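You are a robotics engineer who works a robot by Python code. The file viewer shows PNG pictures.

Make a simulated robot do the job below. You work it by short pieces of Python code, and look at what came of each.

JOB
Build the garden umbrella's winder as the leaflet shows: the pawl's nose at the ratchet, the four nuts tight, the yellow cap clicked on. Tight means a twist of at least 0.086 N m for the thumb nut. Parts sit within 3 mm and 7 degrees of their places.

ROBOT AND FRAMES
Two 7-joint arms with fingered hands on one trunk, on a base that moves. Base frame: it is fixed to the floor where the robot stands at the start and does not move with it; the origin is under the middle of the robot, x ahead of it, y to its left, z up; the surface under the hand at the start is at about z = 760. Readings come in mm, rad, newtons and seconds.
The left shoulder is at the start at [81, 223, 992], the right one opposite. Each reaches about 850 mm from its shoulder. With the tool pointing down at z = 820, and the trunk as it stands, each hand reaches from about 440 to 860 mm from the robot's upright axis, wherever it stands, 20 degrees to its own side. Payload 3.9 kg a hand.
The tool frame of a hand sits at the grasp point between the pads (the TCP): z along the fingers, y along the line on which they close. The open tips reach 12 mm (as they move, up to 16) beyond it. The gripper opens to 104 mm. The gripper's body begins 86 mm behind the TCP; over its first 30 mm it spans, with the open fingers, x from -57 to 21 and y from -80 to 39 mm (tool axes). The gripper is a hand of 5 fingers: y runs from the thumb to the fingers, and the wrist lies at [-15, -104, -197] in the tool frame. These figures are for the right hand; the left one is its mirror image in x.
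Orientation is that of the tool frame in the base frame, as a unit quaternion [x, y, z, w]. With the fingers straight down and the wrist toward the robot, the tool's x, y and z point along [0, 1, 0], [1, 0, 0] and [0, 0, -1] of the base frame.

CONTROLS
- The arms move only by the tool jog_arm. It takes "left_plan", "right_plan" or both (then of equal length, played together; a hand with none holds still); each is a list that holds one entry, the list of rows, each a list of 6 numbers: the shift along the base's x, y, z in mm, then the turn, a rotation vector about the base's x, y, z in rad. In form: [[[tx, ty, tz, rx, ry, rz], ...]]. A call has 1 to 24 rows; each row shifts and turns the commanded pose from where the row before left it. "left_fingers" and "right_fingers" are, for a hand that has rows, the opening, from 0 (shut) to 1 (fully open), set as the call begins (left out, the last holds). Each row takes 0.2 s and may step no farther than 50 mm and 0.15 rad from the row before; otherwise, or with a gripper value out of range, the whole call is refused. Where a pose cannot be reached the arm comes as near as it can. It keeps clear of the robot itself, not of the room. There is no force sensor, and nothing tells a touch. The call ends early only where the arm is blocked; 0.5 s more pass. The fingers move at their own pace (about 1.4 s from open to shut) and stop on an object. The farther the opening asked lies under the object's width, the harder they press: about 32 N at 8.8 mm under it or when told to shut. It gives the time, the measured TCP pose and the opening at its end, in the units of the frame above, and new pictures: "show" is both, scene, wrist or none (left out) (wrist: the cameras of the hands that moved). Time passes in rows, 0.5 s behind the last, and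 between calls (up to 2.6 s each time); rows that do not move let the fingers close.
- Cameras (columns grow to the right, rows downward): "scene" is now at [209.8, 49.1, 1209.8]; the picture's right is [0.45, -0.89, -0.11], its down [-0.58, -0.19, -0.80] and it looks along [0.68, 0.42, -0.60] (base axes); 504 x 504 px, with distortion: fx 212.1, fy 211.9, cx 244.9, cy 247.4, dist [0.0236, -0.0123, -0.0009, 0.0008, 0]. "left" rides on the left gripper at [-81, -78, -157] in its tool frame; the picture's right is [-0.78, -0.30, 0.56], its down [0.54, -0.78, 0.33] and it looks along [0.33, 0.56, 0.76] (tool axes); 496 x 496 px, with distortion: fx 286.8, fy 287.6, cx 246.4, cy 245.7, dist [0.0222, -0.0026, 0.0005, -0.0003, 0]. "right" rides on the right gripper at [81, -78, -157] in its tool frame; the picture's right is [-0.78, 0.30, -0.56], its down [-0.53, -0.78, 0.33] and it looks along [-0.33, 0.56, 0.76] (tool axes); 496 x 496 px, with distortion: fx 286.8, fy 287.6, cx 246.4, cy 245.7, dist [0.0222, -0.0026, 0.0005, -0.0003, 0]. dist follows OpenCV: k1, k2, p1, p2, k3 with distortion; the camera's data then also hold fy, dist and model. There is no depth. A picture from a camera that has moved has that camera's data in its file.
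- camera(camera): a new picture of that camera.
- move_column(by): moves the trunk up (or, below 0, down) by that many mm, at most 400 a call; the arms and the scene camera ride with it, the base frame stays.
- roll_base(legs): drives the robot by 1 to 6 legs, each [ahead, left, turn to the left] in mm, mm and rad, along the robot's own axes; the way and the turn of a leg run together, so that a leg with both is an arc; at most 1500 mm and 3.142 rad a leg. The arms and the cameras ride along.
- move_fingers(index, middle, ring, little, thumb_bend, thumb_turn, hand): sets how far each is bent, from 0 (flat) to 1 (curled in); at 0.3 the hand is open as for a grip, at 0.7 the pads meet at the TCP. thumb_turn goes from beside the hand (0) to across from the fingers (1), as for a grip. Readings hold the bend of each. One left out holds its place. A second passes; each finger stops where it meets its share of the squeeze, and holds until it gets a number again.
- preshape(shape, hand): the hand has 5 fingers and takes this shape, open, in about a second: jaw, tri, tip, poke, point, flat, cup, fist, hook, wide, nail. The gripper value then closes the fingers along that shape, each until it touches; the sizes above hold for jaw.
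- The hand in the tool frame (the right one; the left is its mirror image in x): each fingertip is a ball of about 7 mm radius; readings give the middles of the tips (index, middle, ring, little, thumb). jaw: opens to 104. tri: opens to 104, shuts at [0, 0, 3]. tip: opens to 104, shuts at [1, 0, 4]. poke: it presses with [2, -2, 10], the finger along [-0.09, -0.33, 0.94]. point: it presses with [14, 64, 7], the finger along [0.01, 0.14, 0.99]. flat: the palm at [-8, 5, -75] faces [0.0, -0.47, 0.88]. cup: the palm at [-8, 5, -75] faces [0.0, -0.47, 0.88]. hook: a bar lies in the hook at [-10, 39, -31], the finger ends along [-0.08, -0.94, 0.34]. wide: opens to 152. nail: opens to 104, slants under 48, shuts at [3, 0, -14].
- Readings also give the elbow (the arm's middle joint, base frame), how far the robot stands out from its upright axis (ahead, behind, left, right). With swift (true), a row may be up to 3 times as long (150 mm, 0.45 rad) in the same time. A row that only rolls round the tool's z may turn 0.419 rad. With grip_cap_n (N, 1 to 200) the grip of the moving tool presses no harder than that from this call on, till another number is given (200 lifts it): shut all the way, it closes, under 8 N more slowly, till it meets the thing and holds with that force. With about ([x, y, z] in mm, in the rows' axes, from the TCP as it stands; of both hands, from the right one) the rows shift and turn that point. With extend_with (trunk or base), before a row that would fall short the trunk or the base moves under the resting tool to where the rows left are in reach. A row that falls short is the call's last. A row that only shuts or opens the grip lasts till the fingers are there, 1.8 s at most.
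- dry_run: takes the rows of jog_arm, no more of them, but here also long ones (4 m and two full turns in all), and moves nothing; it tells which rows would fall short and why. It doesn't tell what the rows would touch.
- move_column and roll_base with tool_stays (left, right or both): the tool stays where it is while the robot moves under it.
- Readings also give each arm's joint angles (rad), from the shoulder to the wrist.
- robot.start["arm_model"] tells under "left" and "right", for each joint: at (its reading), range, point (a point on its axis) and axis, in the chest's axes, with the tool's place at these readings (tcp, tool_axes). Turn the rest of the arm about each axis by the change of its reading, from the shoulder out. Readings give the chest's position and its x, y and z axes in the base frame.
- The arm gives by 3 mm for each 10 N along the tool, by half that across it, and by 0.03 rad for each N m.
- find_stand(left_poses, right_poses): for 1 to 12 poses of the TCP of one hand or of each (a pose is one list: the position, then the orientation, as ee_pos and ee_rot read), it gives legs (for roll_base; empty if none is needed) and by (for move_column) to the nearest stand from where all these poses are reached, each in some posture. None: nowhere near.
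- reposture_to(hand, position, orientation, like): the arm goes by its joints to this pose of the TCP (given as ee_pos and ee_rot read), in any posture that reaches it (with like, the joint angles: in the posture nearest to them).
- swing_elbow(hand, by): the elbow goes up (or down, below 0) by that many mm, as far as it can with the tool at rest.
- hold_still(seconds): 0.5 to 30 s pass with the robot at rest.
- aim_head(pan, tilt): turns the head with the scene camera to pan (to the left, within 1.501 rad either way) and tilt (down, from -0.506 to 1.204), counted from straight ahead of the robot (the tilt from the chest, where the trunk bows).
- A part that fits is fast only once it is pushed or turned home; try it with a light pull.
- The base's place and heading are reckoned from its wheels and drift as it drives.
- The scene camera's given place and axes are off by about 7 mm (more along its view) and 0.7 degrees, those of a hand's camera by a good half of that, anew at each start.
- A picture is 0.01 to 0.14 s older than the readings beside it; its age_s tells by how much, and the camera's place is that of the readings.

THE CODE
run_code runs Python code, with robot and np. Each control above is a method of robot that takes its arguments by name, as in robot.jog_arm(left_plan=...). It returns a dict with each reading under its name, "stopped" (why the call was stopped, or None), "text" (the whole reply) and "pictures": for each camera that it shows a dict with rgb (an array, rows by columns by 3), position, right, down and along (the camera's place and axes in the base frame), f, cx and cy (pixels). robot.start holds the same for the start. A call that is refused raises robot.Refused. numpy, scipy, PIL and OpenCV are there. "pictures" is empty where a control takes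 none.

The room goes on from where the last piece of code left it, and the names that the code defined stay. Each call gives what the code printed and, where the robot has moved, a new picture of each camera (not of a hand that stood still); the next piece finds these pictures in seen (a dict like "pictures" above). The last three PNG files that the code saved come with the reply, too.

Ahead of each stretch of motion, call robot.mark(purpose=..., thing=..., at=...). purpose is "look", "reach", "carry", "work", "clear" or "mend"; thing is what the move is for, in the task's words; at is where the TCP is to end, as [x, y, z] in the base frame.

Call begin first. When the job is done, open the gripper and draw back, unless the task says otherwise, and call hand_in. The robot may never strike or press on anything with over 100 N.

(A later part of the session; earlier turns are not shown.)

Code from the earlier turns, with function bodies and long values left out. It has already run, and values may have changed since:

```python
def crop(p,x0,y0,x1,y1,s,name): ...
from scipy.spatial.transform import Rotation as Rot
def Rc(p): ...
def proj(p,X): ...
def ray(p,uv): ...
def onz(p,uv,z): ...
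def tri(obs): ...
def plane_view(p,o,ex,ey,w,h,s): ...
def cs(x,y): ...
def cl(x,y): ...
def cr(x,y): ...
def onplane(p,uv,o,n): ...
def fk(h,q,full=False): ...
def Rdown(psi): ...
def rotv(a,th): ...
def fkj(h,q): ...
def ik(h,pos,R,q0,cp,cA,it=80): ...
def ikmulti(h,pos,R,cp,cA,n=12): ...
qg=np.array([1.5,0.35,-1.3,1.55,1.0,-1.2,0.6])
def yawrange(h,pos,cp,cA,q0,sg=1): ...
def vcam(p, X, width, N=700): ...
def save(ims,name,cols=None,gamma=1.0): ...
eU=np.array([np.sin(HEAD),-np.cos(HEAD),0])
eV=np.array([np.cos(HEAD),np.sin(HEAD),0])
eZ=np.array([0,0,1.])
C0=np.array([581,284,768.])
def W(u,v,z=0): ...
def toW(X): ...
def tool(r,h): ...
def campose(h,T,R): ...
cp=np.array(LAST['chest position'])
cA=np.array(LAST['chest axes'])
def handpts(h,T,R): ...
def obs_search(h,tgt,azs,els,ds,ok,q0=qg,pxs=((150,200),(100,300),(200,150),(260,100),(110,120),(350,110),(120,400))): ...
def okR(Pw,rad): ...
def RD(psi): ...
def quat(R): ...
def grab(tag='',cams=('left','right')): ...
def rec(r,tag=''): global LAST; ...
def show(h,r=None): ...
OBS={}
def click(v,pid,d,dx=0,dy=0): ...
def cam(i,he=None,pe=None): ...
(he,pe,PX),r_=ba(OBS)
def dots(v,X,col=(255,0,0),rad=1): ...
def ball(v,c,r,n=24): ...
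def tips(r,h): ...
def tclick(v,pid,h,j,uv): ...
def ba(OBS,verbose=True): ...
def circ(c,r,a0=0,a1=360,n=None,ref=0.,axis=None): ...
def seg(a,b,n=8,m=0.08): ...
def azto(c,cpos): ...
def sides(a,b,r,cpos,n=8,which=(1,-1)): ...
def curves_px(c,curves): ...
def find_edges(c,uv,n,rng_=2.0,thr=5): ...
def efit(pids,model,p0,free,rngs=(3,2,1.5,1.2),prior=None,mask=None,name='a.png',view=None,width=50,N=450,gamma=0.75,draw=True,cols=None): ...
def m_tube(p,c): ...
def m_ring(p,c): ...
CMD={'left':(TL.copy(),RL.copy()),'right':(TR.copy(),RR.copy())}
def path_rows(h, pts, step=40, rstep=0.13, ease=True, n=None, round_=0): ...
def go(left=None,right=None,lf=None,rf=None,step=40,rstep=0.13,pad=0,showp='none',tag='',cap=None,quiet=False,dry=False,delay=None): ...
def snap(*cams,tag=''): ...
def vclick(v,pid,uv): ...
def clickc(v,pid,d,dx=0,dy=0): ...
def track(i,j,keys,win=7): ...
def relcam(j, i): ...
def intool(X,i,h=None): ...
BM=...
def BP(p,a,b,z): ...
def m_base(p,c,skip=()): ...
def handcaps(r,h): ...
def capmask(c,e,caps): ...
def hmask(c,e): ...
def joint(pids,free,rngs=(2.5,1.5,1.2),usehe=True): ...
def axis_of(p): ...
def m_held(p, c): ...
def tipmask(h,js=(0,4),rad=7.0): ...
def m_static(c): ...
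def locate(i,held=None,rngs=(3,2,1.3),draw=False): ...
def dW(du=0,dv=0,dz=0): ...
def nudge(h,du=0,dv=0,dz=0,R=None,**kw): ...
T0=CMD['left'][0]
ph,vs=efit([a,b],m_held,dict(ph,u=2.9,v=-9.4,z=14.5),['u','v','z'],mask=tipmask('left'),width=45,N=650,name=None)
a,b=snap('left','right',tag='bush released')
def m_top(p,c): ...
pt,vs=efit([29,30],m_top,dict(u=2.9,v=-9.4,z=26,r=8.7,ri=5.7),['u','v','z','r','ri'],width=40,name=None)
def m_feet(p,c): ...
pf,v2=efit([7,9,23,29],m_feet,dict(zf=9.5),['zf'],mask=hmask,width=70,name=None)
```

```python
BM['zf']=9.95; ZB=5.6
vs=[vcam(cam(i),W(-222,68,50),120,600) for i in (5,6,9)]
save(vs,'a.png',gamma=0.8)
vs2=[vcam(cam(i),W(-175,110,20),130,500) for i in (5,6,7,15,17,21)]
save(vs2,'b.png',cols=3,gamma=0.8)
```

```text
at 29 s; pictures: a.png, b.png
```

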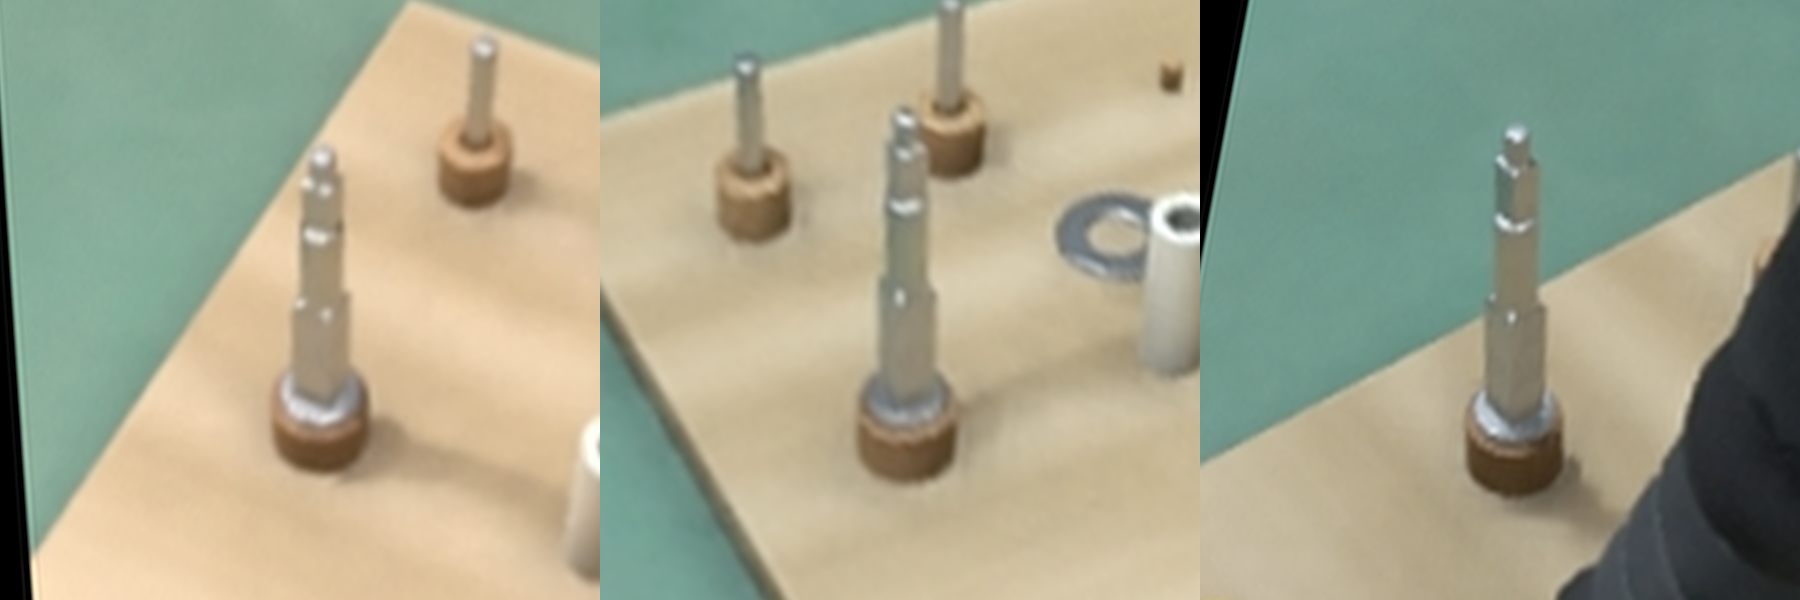

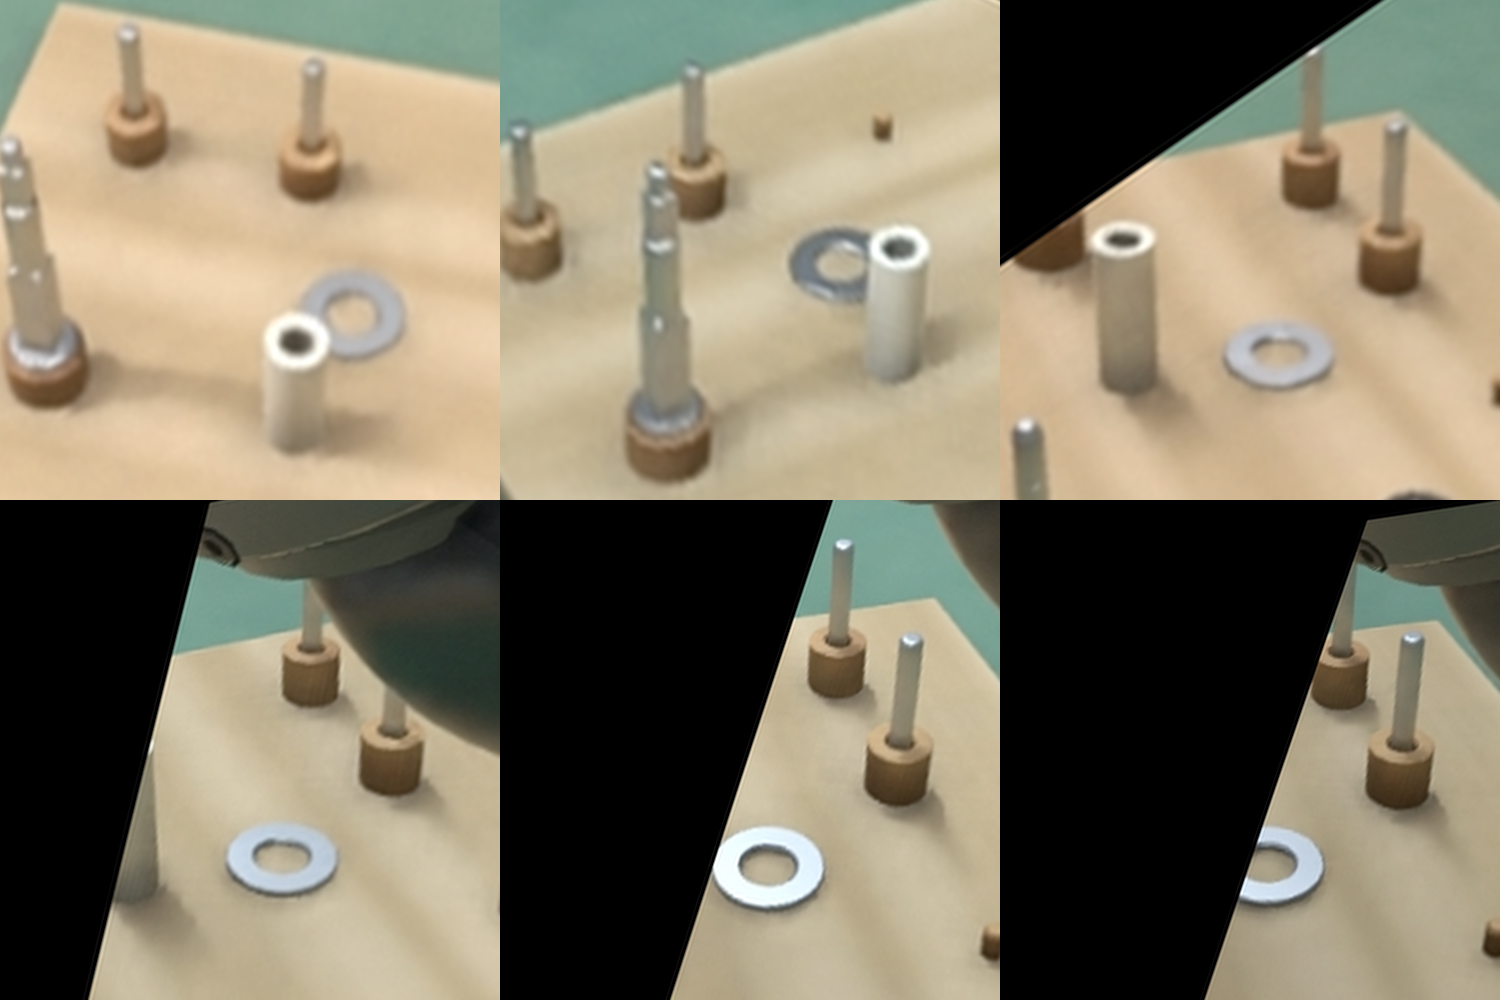

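```python
clickc(vs[0],5,dict(shaft=(322,157))); clickc(vs[1],6,dict(shaft=(304,115))); clickc(vs[2],9,dict(shaft=(317,132)))
clickc(vs2[0],5,dict(ax1=(128,33),ax2=(314,67),washer=(353,314),sleeve=(297,341)))
clickc(vs2[1],6,dict(ax1=(21,128),ax2=(193,69),sleeve=(398,246)))
clickc(vs2[2],7,dict(ax2=(396,123),washer=(279,352),sleeve=(123,238)))
clickc(vs2[3],15,dict(washer=(282,356)))
clickc(vs2[4],17,dict(ax1=(343,44),ax2=(412,139),washer=(268,364)))
clickc(vs2[5],21,dict(ax2=(412,138)))
for k in ('shaft','ax1','ax2','washer','sleeve'):
    X,res=tri([(cam(i),OBS[(i,kk)]) for i,kk in OBS if kk==k]); PX[k]=X; print(k,toW(X).round(1),[r_.tolist() for r_ in res])
s=toW(PX['shaft'])
def zon(v,uv,u,vv):
    # height where the ray passes the upright line at (u,vv)
    d=ray(v,uv)[0]; o=v['position']; q=W(u,vv,0)-o; t=(q[:2]@d[:2])/(d[:2]@d[:2]); return round((o+t*d)[2]-C0[2],1)
print('shaft steps',[zon(vs[2],uv,s[0],s[1]) for uv in ((317,132),(317,158),(316,215),(315,305),(315,405),(315,412),(314,420),(314,462))])
print('azimuths',[np.degrees(np.arctan2(*(toW(cam(i)['position'])-s)[1::-1])).round() for i in (5,6,9)])
```

```text
shaft [-219.    70.3   94.3] [[-0.3, -1.3], [0.8, 0.4], [0.1, -0.6]]
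ax1 [-219.7  148.9   50.4] [[-0.5, -0.8], [0.4, -0.3], [1.2, -0.4]]
ax2 [-169.7  149.5   50.8] [[-0.7, -0.8], [0.5, -0.5], [0.4, 1.1], [0.2, 0.6], [-0.3, 0.8]]
washer [-146.   106.5    6.9] [[-0.0, -0.2], [0.4, 0.4], [-0.1, 0.1], [0.3, 1.0]]
sleeve [-153.8   69.6   44.2] [[-1.0, -0.9], [1.1, -0.3], [0.6, 0.7]]
shaft steps [np.float64(94.3), np.float64(88.1), np.float64(73.9), np.float64(49.5), np.float64(19.3), np.float64(17.0), np.float64(14.4), np.float64(0.4)]
azimuths [np.float64(-63.0), np.float64(-116.0), np.float64(-37.0)]
at 29 s; pictures: none, as the robot has not moved
```

```python
robot.mark(purpose='reach',thing='the shaft',at=W(-219,70,85).round().tolist())
go(left=[(W(1,-9,55),None),(W(0,-7,92),None),(W(-40,10,115),RD(-12)),(W(-190,62,122),RD(-2)),(W(-219,70.3,114),RD(0))],step=[15,25,35,42,20])
r=rec(robot.preshape(shape='tip',hand='left')); show('left'); print(r['left_fingertips'],r['left_bend'])
a,b=snap('left','right',tag='pre shaft')
v=vcam(cam(a),W(-219,70,55),110,800); dots(v,PX['shaft'],rad=2); save(v,'a.png',gamma=0.8)
```

```text
left t 32.0 W [-221.3   70.   113.8] psi 0.0 tilt 0.2 w 24.5 q [1.723, 0.73, -1.133, 1.567, 1.038, -1.471, 0.742] stopped None
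   err(meas-cmd) uvz [-2.3 -0.3 -0.2] rot mrad [-0.  3.  0.] tips [[-8.3, 19.4, 3.9], [8.9, 20.3, 3.8], [-0.4, -21.1, 2.9]]
left t 32.9 W [-221.4   70.1  113.8] psi 0.2 tilt 0.3 w 97.9 q [1.724, 0.728, -1.134, 1.567, 1.035, -1.475, 0.745] stopped None
[[-1.5, 56.9, 2.8], [9.4, -3.8, -43.6], [25.0, -6.6, -54.8], [35.0, -7.3, -62.6], [0.0, -58.2, 3.2]] [0.31, 0.91, 0.95, 0.96, 0.33, 1.0]
pic 31 left pre shaft
pic 32 right pre shaft
at 33 s; pictures: scene, left, a.png
```

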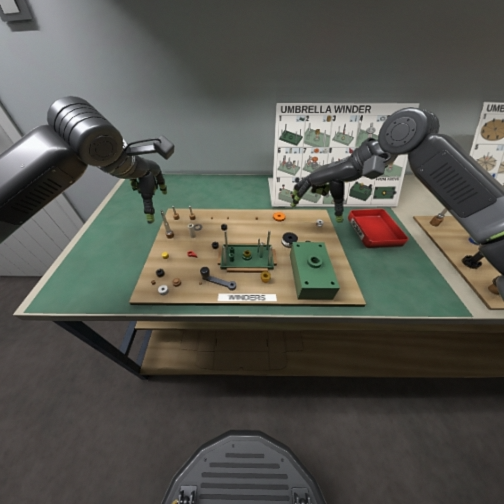

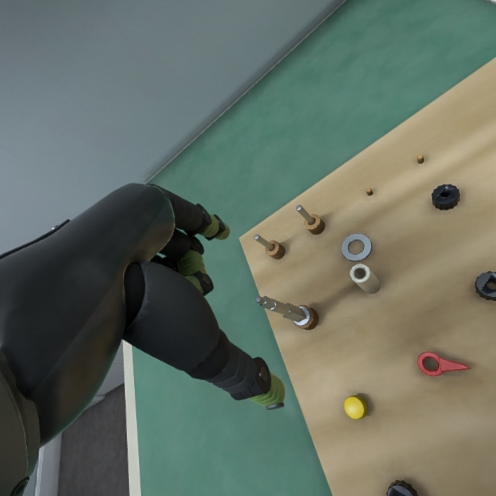

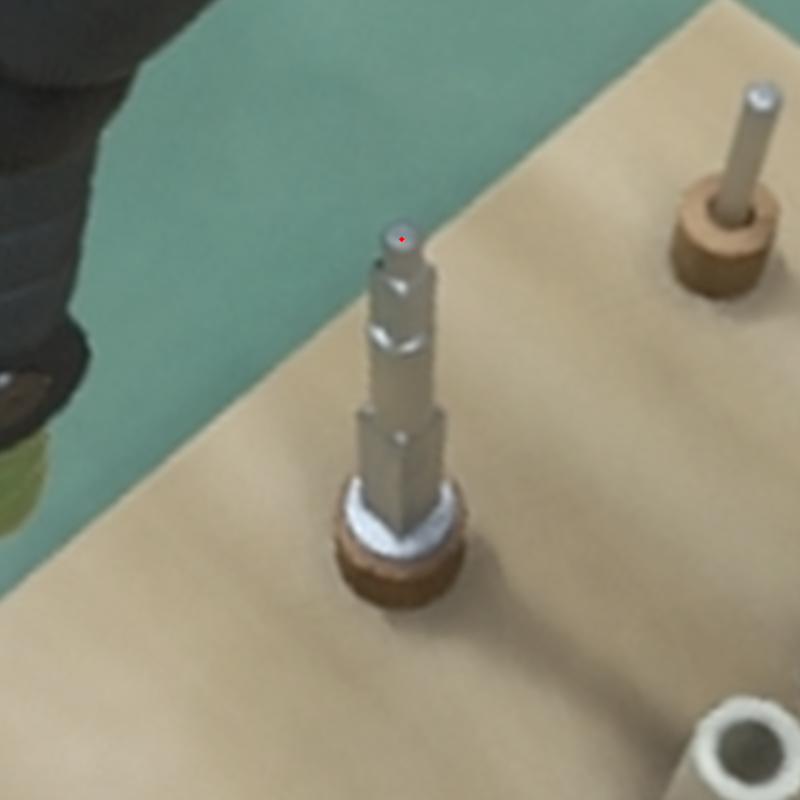

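```python
def frame_of(p):
    ax=axis_of(p); Q=Rot.align_vectors([ax],[[0,0,1]])[0].as_matrix(); y=np.radians(p.get('yaw',0))
    e1=Q@(np.cos(y)*eU+np.sin(y)*eV); return e1,np.cross(ax,e1),ax
def sq_edges(b,e1,e2,ax,s,z0,z1,cpos,n=8,front=True):
    cn=[b+s/2*(i*e1+j*e2) for i,j in ((1,1),(-1,1),(-1,-1),(1,-1))]
    d=cpos-b; d=d-ax*(d@ax); d/=np.linalg.norm(d); lat=np.cross(ax,d)
    k=np.argsort([(c-b)@lat for c in cn]); idx=[k[0],k[-1]]
    if front: idx.append(max(k[1:3],key=lambda j:(cn[j]-b)@d))
    return [seg(cn[j]+ax*z0,cn[j]+ax*z1,n) for j in idx]
SH=dict(s1=8.7,z1=31.,rm=4.35,z2=55.,s2=6.1,z3=69.,rt=2.4,z4=75.5,rc=8.,hc=2.,rj=4.8,hj=13.)
def m_shaft(p,c,parts='cbrst'):
    # (u,v,z): middle of the collar's top
    b=W(p['u'],p['v'],p['z']); e1,e2,ax=frame_of(p); cp_=c['position']; L=[]; a=azto(b,cp_); parts=p.get('parts',parts)
    if 'c' in parts: L+=[circ(b,p['rc'],-120,120,ref=a,n=20,axis=ax)]
    if 'b' in parts: L+=sq_edges(b,e1,e2,ax,p['s1'],4,p['z1'],cp_,10)
    if 'r' in parts: L+=sides(b+ax*(p['z1']+4),b+ax*p['z2'],p['rm'],cp_,8)
    if 's' in parts: L+=sq_edges(b,e1,e2,ax,p['s2'],p['z2']+2,p['z3'],cp_,5,False)
    if 't' in parts: L+=sides(b+ax*(p['z3']+2),b+ax*(p['z4']-0.5),p['rt'],cp_,3)+[circ(b+ax*(p['z4']-0.5),p['rt'],100,260,ref=a,n=8,axis=ax)]
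    if 'j' in parts: L+=sides(b-ax*(p['hc']+p['hj']),b-ax*(p['hc']+5),p['rj'],cp_,4)+[circ(b-ax*(p['hc']+p['hj']-0.5),p['rj'],-70,70,ref=a,n=10,axis=ax)]
    return L
ps,vs=efit([31,9,5,6],m_shaft,dict(SH,u=-219,v=70.3,z=19,yaw=0,tu=0,tv=0),['u','v','z','yaw','s1','rm','s2','rt','z4','rc'],width=80,N=450,cols=2,rngs=(2,1.5,1.2))
ps1,_=efit([31],m_shaft,ps,['u','v','yaw'],draw=False,rngs=(2,1.5,1.2))
print(intool(W(ps1['u'],ps1['v'],80),31).round(1))
```

```text
u=-219.15(0.05) v=70.45(0.05) z=19.45(0.23) yaw=0.18(0.99) s1=8.86(0.07) rm=4.32(0.05) s2=5.95(0.10) rt=2.90(0.13) z4=73.84(0.32) rc=8.51(0.09) | med res px 0.27
u=-219.33(0.08) v=70.62(0.08) yaw=-0.07(1.10) | med res px 0.10
[-2.2  0.7 33.8]
at 33 s; pictures: a.png
```

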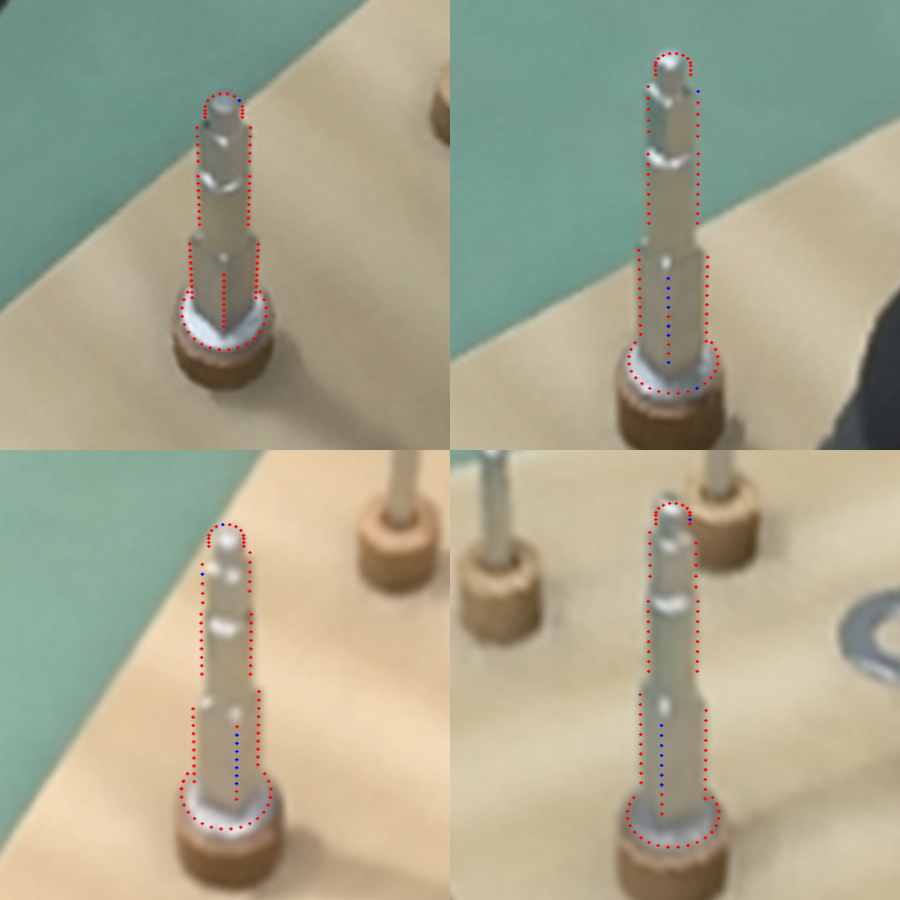

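```python
SH.update(s1=8.85,rm=4.32,s2=5.95,rt=2.7,z4=74.3,rc=8.4)
def err(h): return tool(LAST,h)[0]-CMD[h][0]
def aim(h,X,k=0.7): return np.asarray(X)-k*err(h)*np.array([1,1,0.5])
go(left=[(aim('left',W(-220,70.9,83.7),0.6),None)],lf=0.2,step=7,pad=1)
a,=snap('left',tag='shaft between')
ps1,vs=efit([a],m_shaft,dict(ps,**SH,parts='cbrst'),['u','v','yaw'],mask=tipmask('left'),rngs=(2,1.5,1.2),width=90,N=700,name=None)
print(intool(W(ps1['u'],ps1['v'],80),a).round(1)); tp=tips(LAST,'left')
for j in (0,4): dots(vs[0],ball(vs[0],tp[j],6.5),(0,255,255))
save(vs,'a.png')
```

```text
left t 34.9 W [-221.    69.7   84.5] psi 0.2 tilt 0.3 w 24.4 q [1.682, 0.74, -1.171, 1.585, 1.007, -1.415, 0.773] stopped None
   err(meas-cmd) uvz [-2.5 -1.3  0.7] rot mrad [4. 5. 3.] tips [[-0.2, 16.2, 3.7], [8.9, -4.4, -48.4], [0.1, -19.7, 2.5]]
pic 33 left shaft between
u=-220.64(0.09) v=69.59(0.09) yaw=270.65(1.02) | med res px 0.14
[-0.4 -0.1  4.5]
at 35 s; pictures: scene, left, a.png
```

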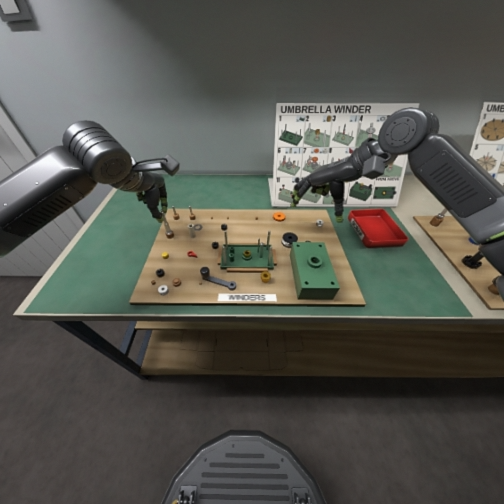

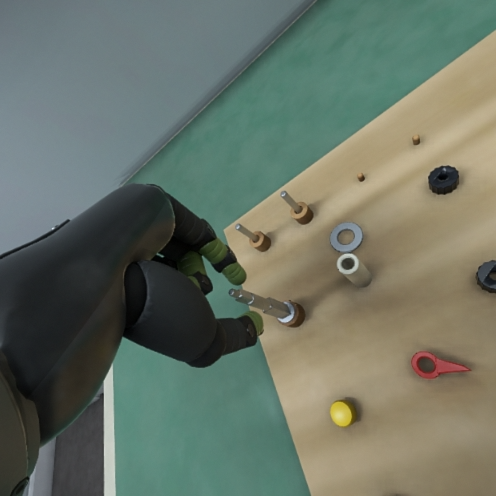

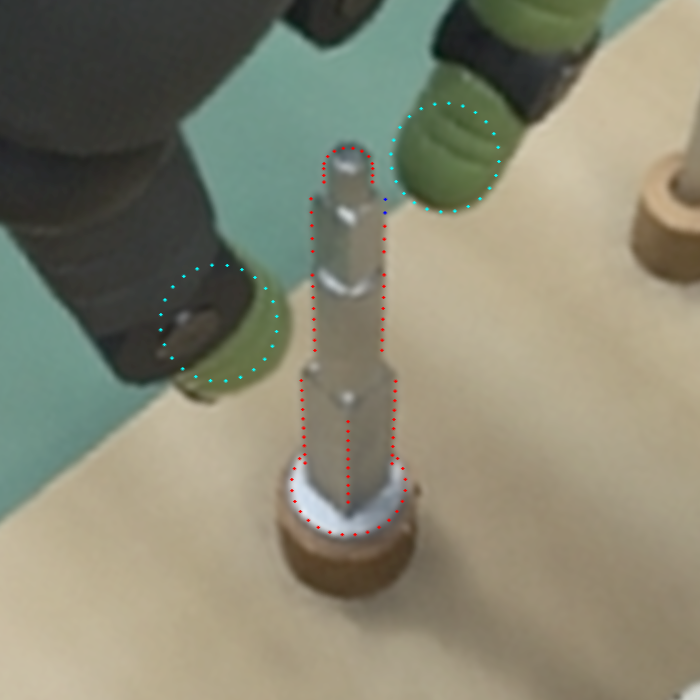

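```python
go(left=[],lf=0,cap=20,pad=1)
robot.mark(purpose='carry',thing='the shaft',at=W(3,-9,92).round().tolist())
T0=CMD['left'][0]
go(left=[(T0+dW(0,0,6),None),(T0+dW(0,0,22),None),(T0+dW(8,-2,55),None),(W(-150,48,165),None),(W(-50,8,170),None),(W(-8,-6,160),None),(W(2.5,-9.2,140),RD(0.7)),(W(2.5,-9.2,116),None)],step=[6,9,22,36,38,26,20,12],pad=1)
```

```text
left t 36.7 W [-220.9   69.8   84.5] psi 0.2 tilt 0.3 w 4.6 q [1.682, 0.74, -1.171, 1.585, 1.007, -1.415, 0.773] stopped None
   err(meas-cmd) uvz [-2.4 -1.2  0.7] rot mrad [4. 5. 3.] tips [[-1.8, 6.2, 2.8], [9.1, -4.3, -52.7], [-0.5, -8.6, 2.3]]
left t 40.4 W [  2.7  -9.  116.3] psi 0.7 tilt 0.2 w 4.1 q [1.799, 0.281, -1.258, 1.684, 0.941, -1.721, 1.265] stopped None
   err(meas-cmd) uvz [0.2 0.2 0.3] rot mrad [-0.  3.  1.] tips [[-1.8, 6.2, 2.8], [8.8, -2.6, -58.8], [-0.9, -8.8, 2.3]]
at 40 s; pictures: scene, left
```

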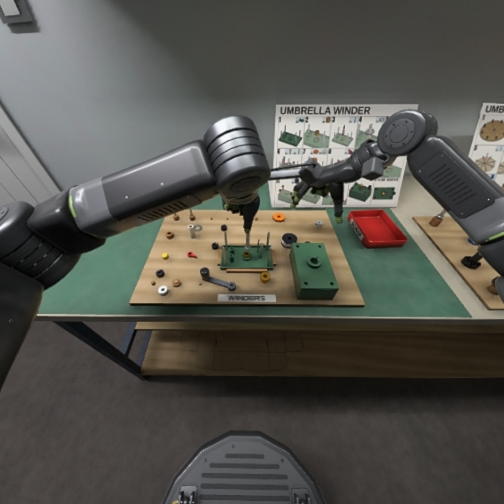

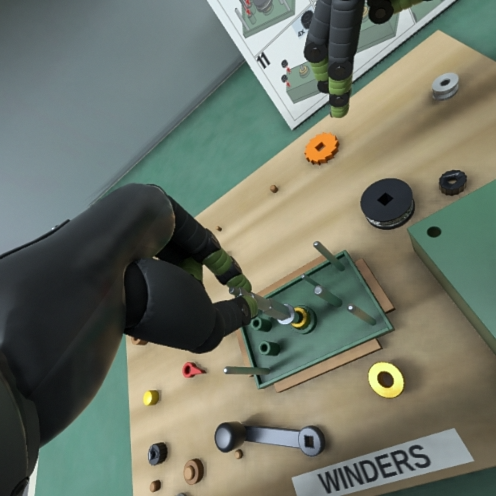

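```python
def m_bush(c): 
    o=W(2.9,-9.0,25.6); return [circ(o,8.65,n=24),circ(o,5.72,n=18)]
SKIP={'ring'}; MORE=[m_bush]
a,b=snap('left','right',tag='shaft over bush')
vl=[locate(i,('left',[([0,0,-10],[0,0,75],8)]),draw=True) for i in (a,b)]
T=toW(tool(LAST,'left')[0])
vs=[vcam(cam(i),W(3,-9,68),120,750) for i in (a,b)]
for v in vs: dots(v,np.vstack(m_shaft(dict(SH,u=T[0]+.4,v=T[1],z=T[2]-65,yaw=0.7,parts='cbrstj'),v)))
save(vs,'a.png',gamma=0.8)
```

```text
pic 34 left shaft over bush
pic 35 right shaft over bush
locate 34 left [ 0.4  0.   0.  -1.4 -0.8  1.6] n 214 med px 0.12
locate 35 right [ 1.3  1.4  0.6 -1.   0.4 -0.2] n 273 med px 0.18
at 40 s; pictures: a.png
```

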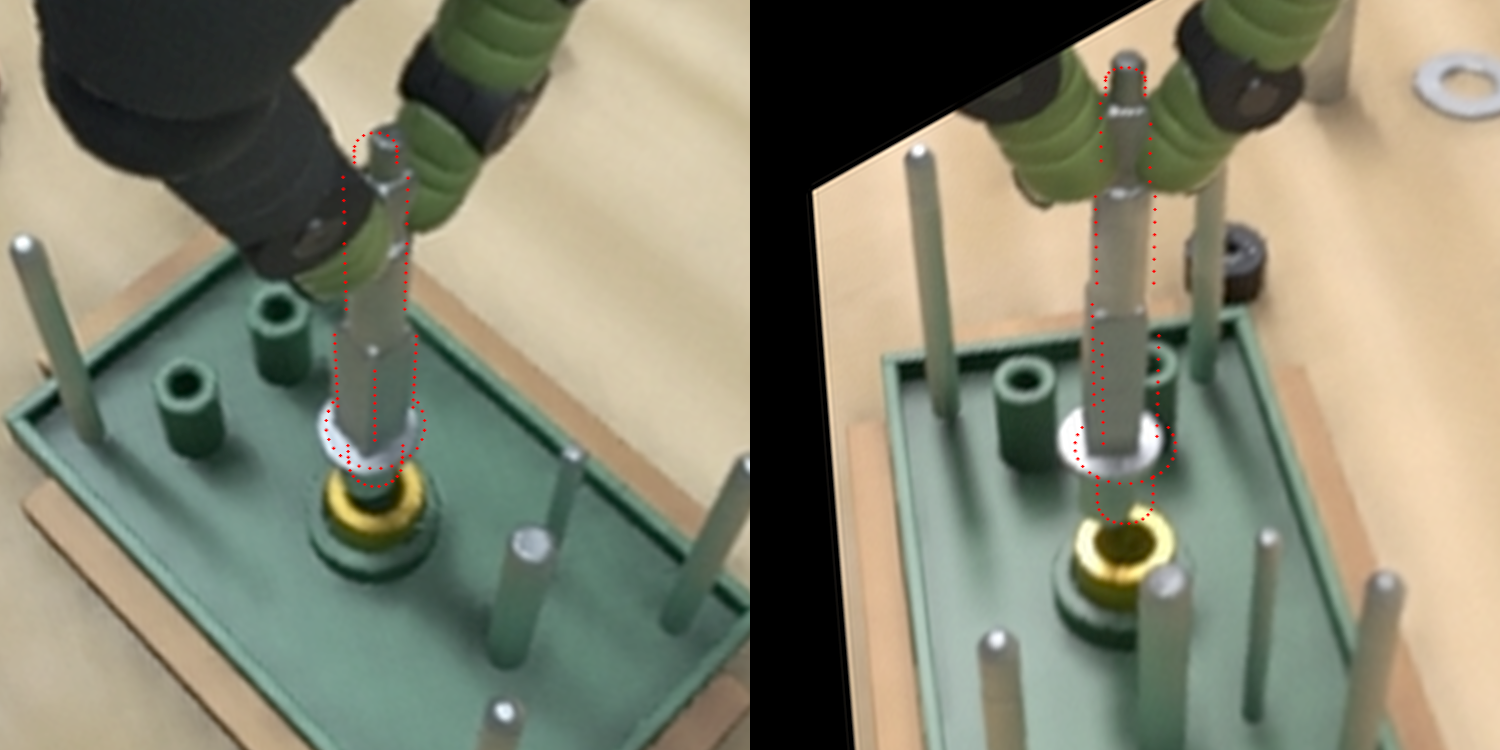

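```python
ps2,vs=efit([34,35],m_shaft,dict(SH,u=3.6,v=-11.3,z=51.8,yaw=0.7,tu=0.5,tv=2.5,parts='cbrt'),['u','v','z','yaw','tu','tv'],mask=tipmask('left'),rngs=(3,2,1.5,1.2),width=100,N=750,name=None)
ps3,vs=efit([34,35],m_shaft,dict(ps2,parts='cbrtj'),['rj','hj'],mask=tipmask('left'),rngs=(2,1.5,1.2),width=100,N=750,name=None,view=W(3,-9,60))
v3=vcam(cam(35),W(3,-9,38),45,750); v4=vcam(cam(34),W(3,-9,38),45,750)
save(vs,'a.png'); save([v4,v3],'b.png',gamma=0.8)
e1,e2,ax=frame_of(ps3); print('foot',toW(W(ps3['u'],ps3['v'],ps3['z'])-ax*(ps3['hc']+ps3['hj'])).round(2))
```

```text
u=4.31(0.11) v=-11.75(0.06) z=55.07(0.13) yaw=-3.46(0.69) tu=0.91(0.11) tv=2.21(0.09) | med res px 0.17
rj=4.84(0.14) hj=15.11(0.35) | med res px 0.20
foot [  4.04 -12.41  37.97]
at 40 s; pictures: a.png, b.png
```

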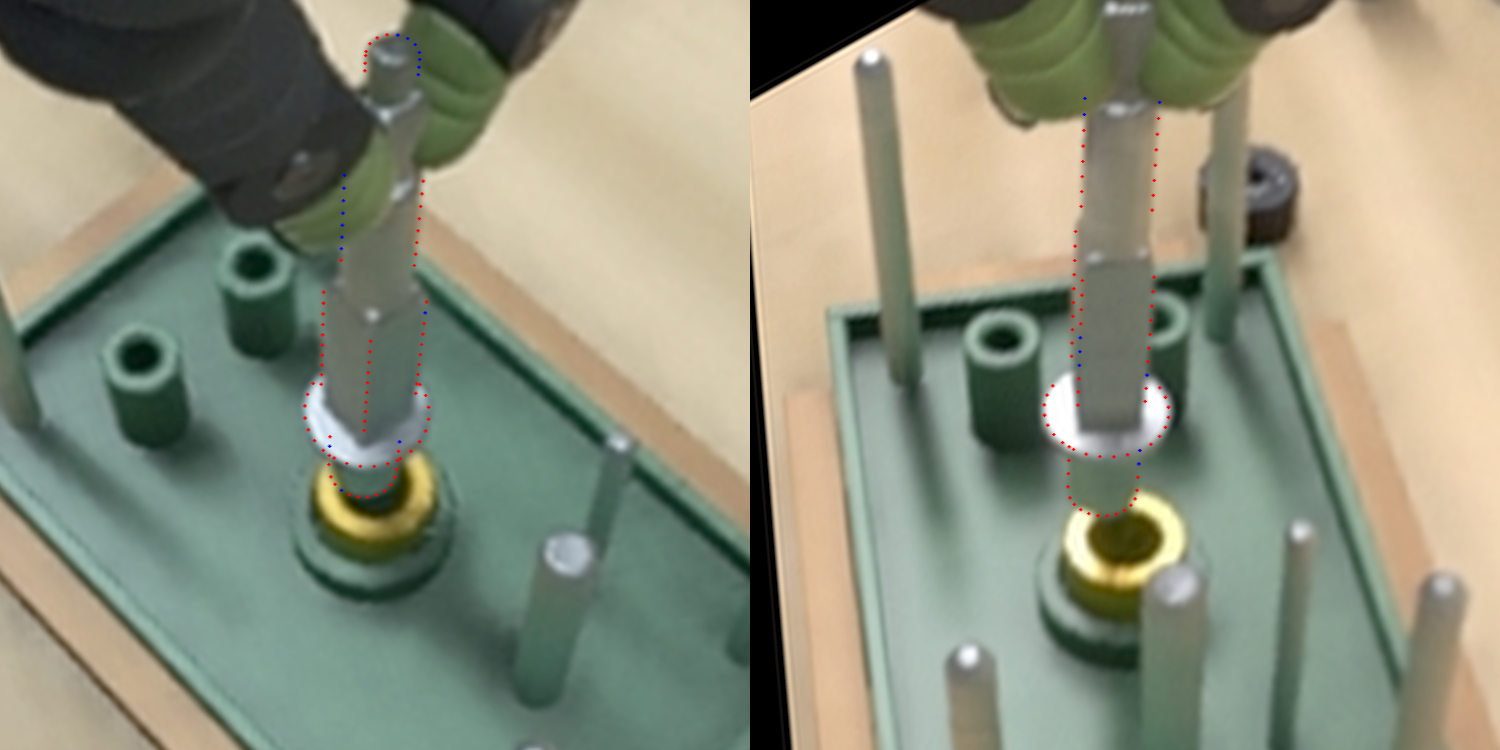

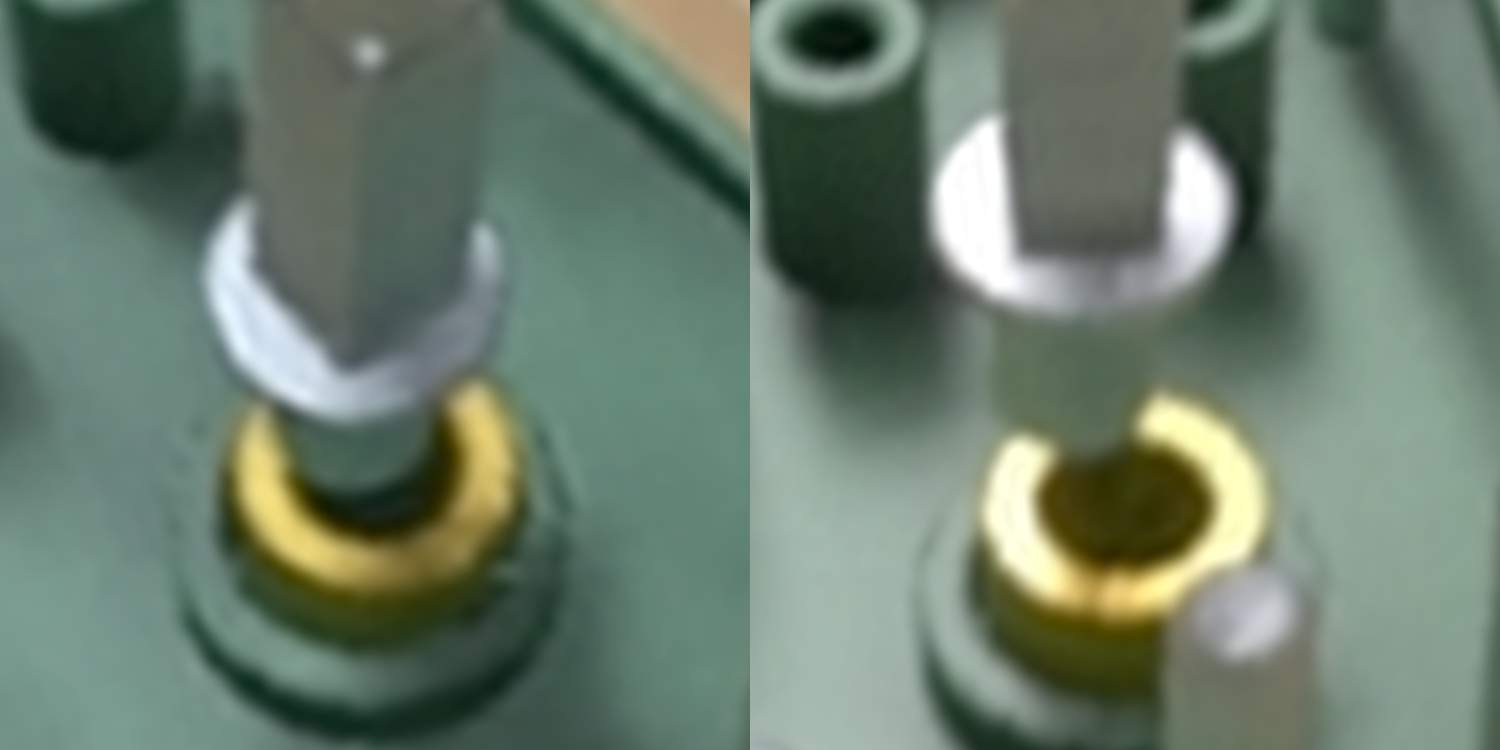

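```python
def correct(h,P,Pdes,ax=None,dyaw=0,gain=1.0):
    T,R=tool(LAST,h); dR=np.eye(3)
    if ax is not None: dR=Rot.from_rotvec(gain*Rot.align_vectors([[0,0,1]],[ax])[0].as_rotvec()).as_matrix()
    dR=rotv(eZ,np.radians(dyaw))@dR
    return (np.asarray(Pdes)+dR@(T-np.asarray(P))+(CMD[h][0]-T),dR@CMD[h][1])
SH.update(rj=4.85,hj=15.)
foot=W(ps3['u'],ps3['v'],ps3['z'])-ax*17
go(left=[correct('left',foot,W(2.9,-9.0,29),ax,3.5)],step=4,rstep=0.03,pad=1)
a,b=snap('left','right',tag='shaft at mouth')
EXC=('left',[([0,0,-10],[0,0,80],9)])
for i in (a,b): locate(i,EXC)
ps2,vs=efit([a,b],m_shaft,dict(SH,u=2.9,v=-9,z=46,yaw=0,tu=0,tv=0,parts='cbrtj'),['u','v','z','yaw','tu','tv'],mask=tipmask('left'),rngs=(3,2,1.5,1.2),width=70,N=750,view=W(3,-9,52))
e1,e2,ax=frame_of(ps2); foot=W(ps2['u'],ps2['v'],ps2['z'])-ax*17; print('foot',toW(foot).round(2))
```

```text
left t 41.3 W [  1.9  -8.5 107. ] psi 4.3 tilt 2.5 w 4.1 q [1.778, 0.286, -1.278, 1.726, 0.88, -1.735, 1.354] stopped None
   err(meas-cmd) uvz [1.8 0.5 0. ] rot mrad [-5. -0.  2.] tips [[-1.8, 6.2, 2.8], [8.8, -2.6, -58.8], [-0.9, -8.8, 2.3]]
pic 36 left shaft at mouth
pic 37 right shaft at mouth
locate 36 left [-0.3  0.9 -0.2  1.   1.7  0.4] n 173 med px 0.11
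locate 37 right [ 1.3  1.5  0.5 -1.8 -0.1  0.2] n 230 med px 0.19
u=4.34(0.10) v=-9.59(0.05) z=46.18(0.16) yaw=1.54(0.94) tu=-0.32(0.10) tv=-0.08(0.09) | med res px 0.19
foot [ 4.44 -9.56 29.18]
at 41 s; pictures: scene, left, a.png
```

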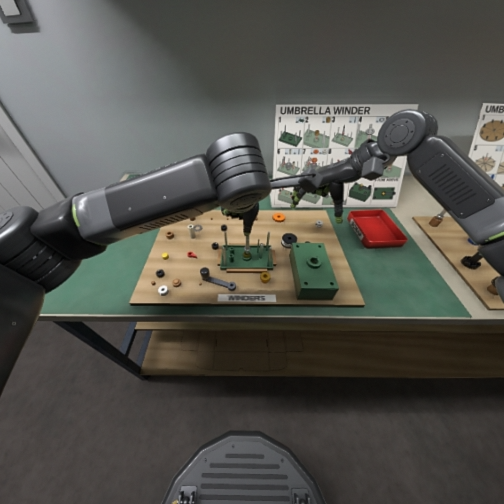

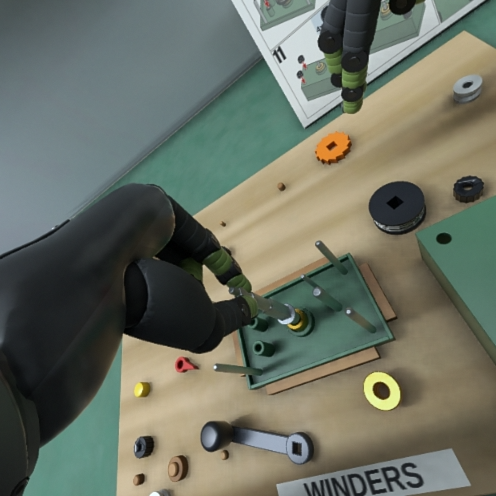

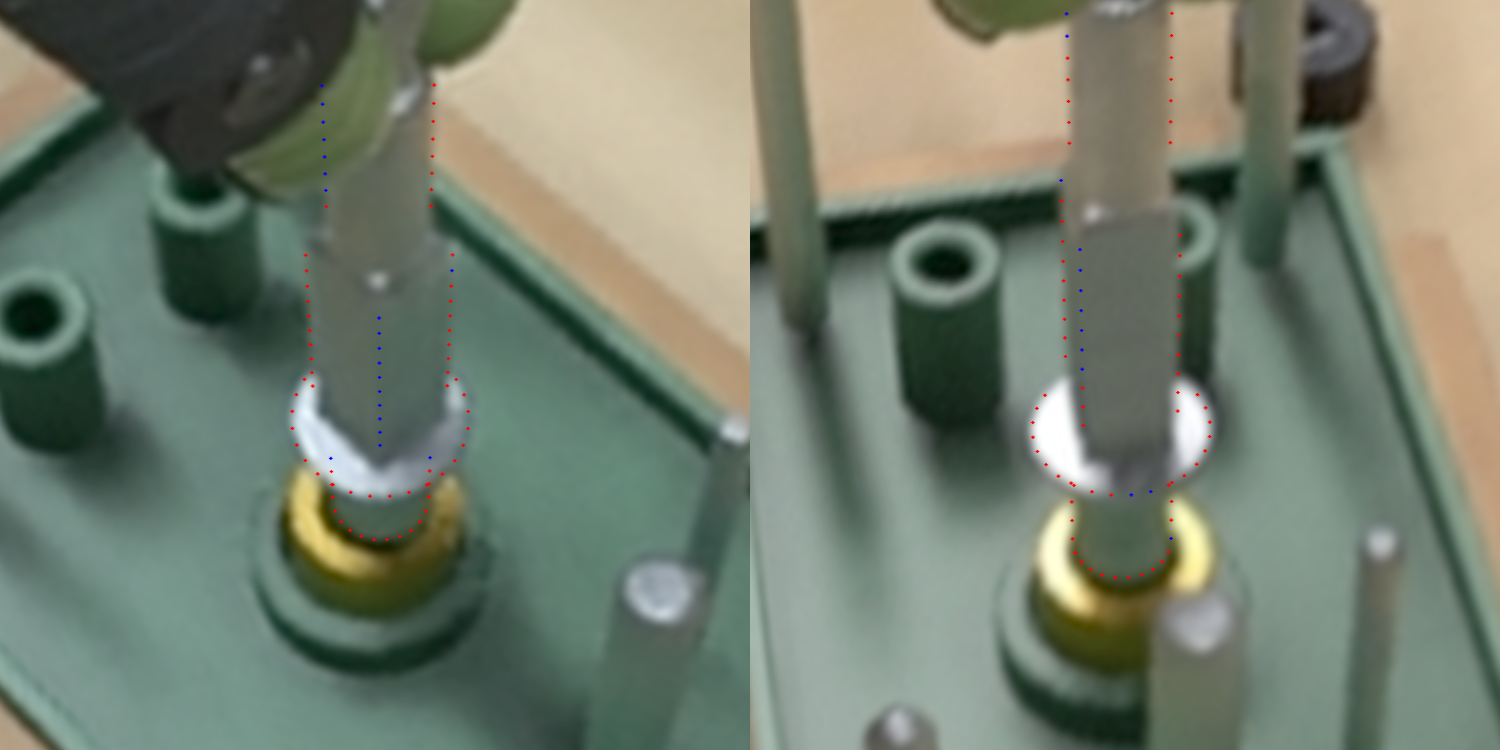

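```python
Tm=tool(LAST,'left')[0]
nudge('left',-1.5,0.55,-2,step=2,pad=1)
d=toW(tool(LAST,'left')[0])-toW(Tm); print('moved',d.round(2))
res=np.array([-1.54,0.56])-d[:2]
if np.linalg.norm(res)<0.9:
    nudge('left',res[0]*0.7,res[1]*0.7,-7,step=2.5,pad=0)
a,b=snap('left','right',tag='shaft entering')
for i in (a,b): locate(i,EXC)
z=46.2+(toW(tool(LAST,'left')[0])-toW(Tm))[2]
ps2,vs=efit([a,b],m_shaft,dict(SH,u=2.9,v=-9,z=z,yaw=1,tu=0,tv=0,parts='cbrt'),['u','v','z','yaw','tu','tv'],mask=tipmask('left'),rngs=(3,2,1.5,1.2),width=70,N=600,view=W(3,-9,45))
```

```text
left t 42.0 W [ -1.2  -8.8 104.9] psi 4.3 tilt 2.5 w 4.1 q [1.773, 0.291, -1.279, 1.726, 0.876, -1.731, 1.351] stopped None
   err(meas-cmd) uvz [ 0.2 -0.4 -0.1] rot mrad [-5. -0.  2.] tips [[-1.8, 6.2, 2.8], [8.8, -2.6, -58.8], [-0.9, -8.8, 2.3]]
moved [-3.18 -0.36 -2.1 ]
pic 38 left shaft entering
pic 39 right shaft entering
locate 38 left [ 1.1 -0.7  0.1  1.   1.6  0. ] n 181 med px 0.12
locate 39 right [ 1.2  1.5  0.5 -1.7 -0.5  0.1] n 230 med px 0.19
u=2.77(0.10) v=-8.65(0.06) z=44.08(0.14) yaw=0.68(1.21) tu=-0.27(0.11) tv=-0.12(0.10) | med res px 0.17
at 42 s; pictures: scene, a.png
```

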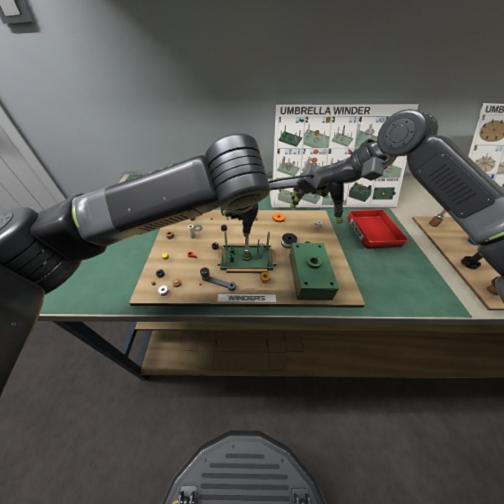

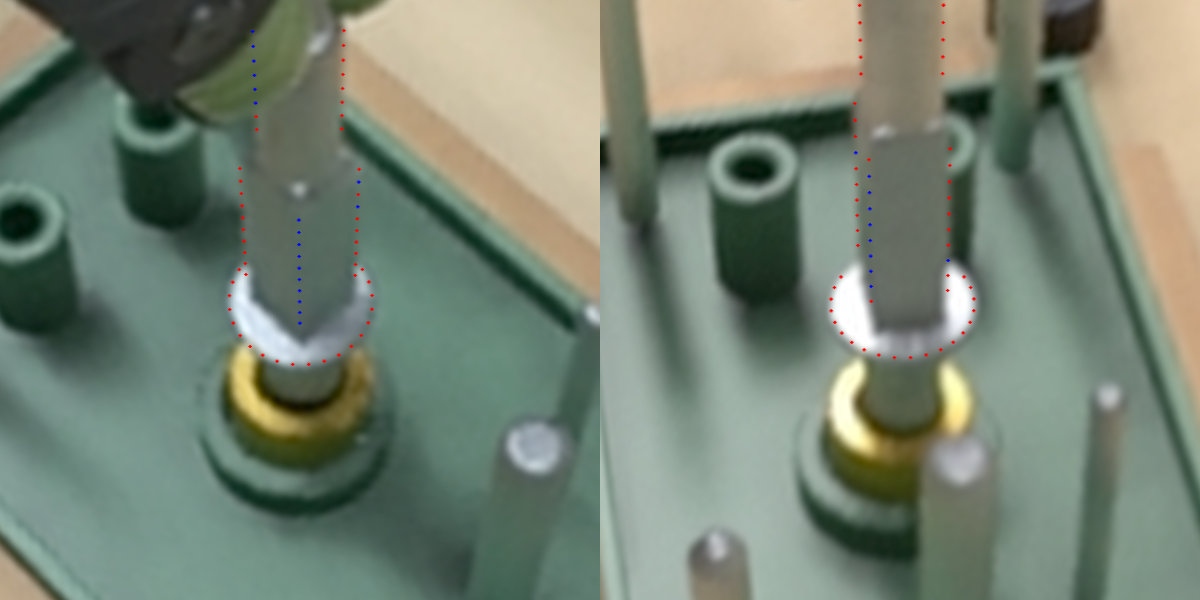

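```python
nudge('left',0.05,-0.3,-19,step=3.2,pad=1)
a,b=snap('left','right',tag='shaft down')
MORE=[]
for i in (a,b): locate(i,EXC)
ps2,vs=efit([a,b],m_shaft,dict(SH,u=2.9,v=-9,z=27.8,yaw=1,tu=0,tv=0,parts='cbrt'),['u','v','z','yaw','tu','tv'],mask=tipmask('left'),rngs=(3,2,1.5,1.2),width=70,N=600,view=W(3,-9,40))
```

```text
left t 43.7 W [-0.5 -9.2 88. ] psi 4.2 tilt 2.6 w 4.0 q [1.742, 0.298, -1.295, 1.74, 0.845, -1.712, 1.365] stopped None
   err(meas-cmd) uvz [ 0.9 -0.5  2. ] rot mrad [-6. -2. -1.] tips [[-0.6, 5.9, 3.2], [8.8, -2.6, -58.8], [-0.9, -8.8, 2.3]]
pic 40 left shaft down
pic 41 right shaft down
locate 40 left [0.9 0.3 0.  0.2 1.6 1.7] n 147 med px 0.11
locate 41 right [ 1.2  1.3  0.3 -0.3 -0.1 -0.5] n 197 med px 0.18
u=2.58(0.10) v=-9.26(0.07) z=27.91(0.15) yaw=0.38(0.87) tu=-0.19(0.12) tv=0.45(0.10) | med res px 0.14
at 44 s; pictures: scene, left, a.png
```

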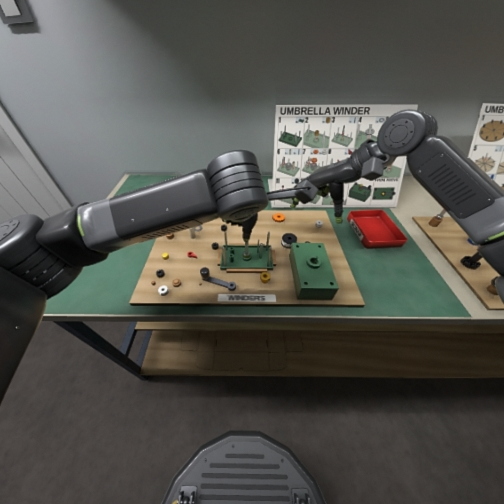

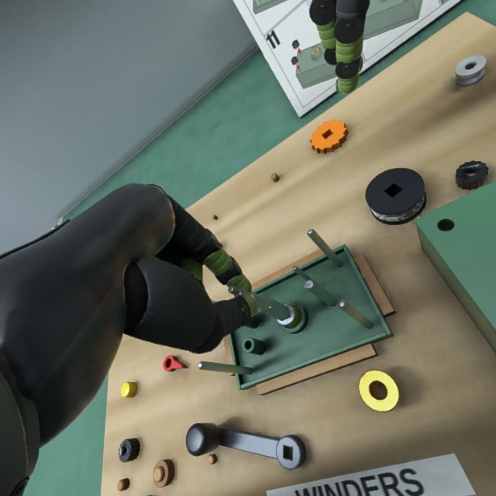

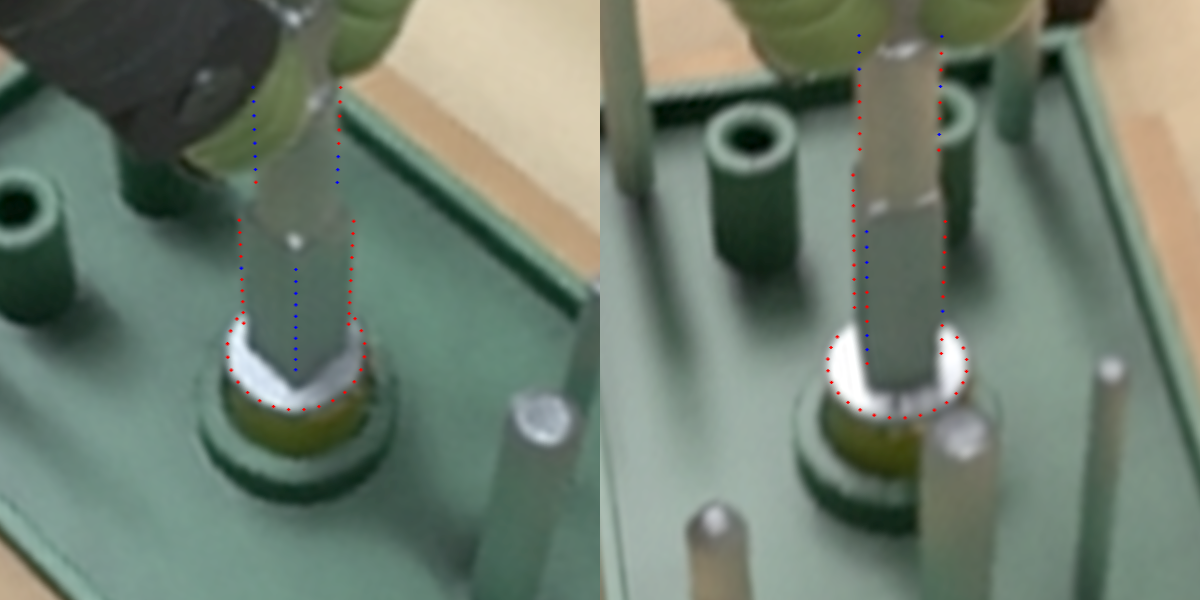

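```python
pw,vs=efit([31,33,15,17],m_top,dict(u=-146,v=106.5,z=7,r=13.3,ri=7),['u','v','z','r','ri'],width=45,N=400,name=None)
pw2,vs2=efit([33],m_top,pw,['u','v','r','ri'],width=45,N=400,name=None)
psl,vs3=efit([31,33,7],m_tube,dict(u=-153.8,v=69.6,z=44.2,h=38.6,r=7.2,ri=4.4),['u','v','z','h','r','ri'],width=60,N=400,name=None)
save(vs+vs2+vs3,'a.png',cols=4)
for psi in (-60,-75,-90,-100):
    print(psi,[round(ik('left',X,RD(psi),qg,cp,cA)[1],1) for X in (W(-146,106,0),W(-146,106,70),W(3,-9,110),W(3,-9,50))])
```

```text
u=-148.57(0.06) v=107.85(0.05) z=4.37(0.09) r=13.56(0.04) ri=7.54(0.04) | med res px 0.28
u=-148.72(0.05) v=107.88(0.06) r=13.36(0.06) ri=7.63(0.05) | med res px 0.10
u=-154.97(0.05) v=69.35(0.05) z=43.91(0.09) h=40.45(0.17) r=7.39(0.04) ri=4.31(0.05) | med res px 0.20
-60 [np.float64(0.1), np.float64(0.0), np.float64(0.0), np.float64(0.0)]
-75 [np.float64(0.0), np.float64(0.1), np.float64(0.0), np.float64(0.1)]
-90 [np.float64(0.1), np.float64(0.0), np.float64(0.2), np.float64(0.0)]
-100 [np.float64(10.0), np.float64(9.2), np.float64(0.0), np.float64(0.0)]
at 44 s; pictures: a.png
```

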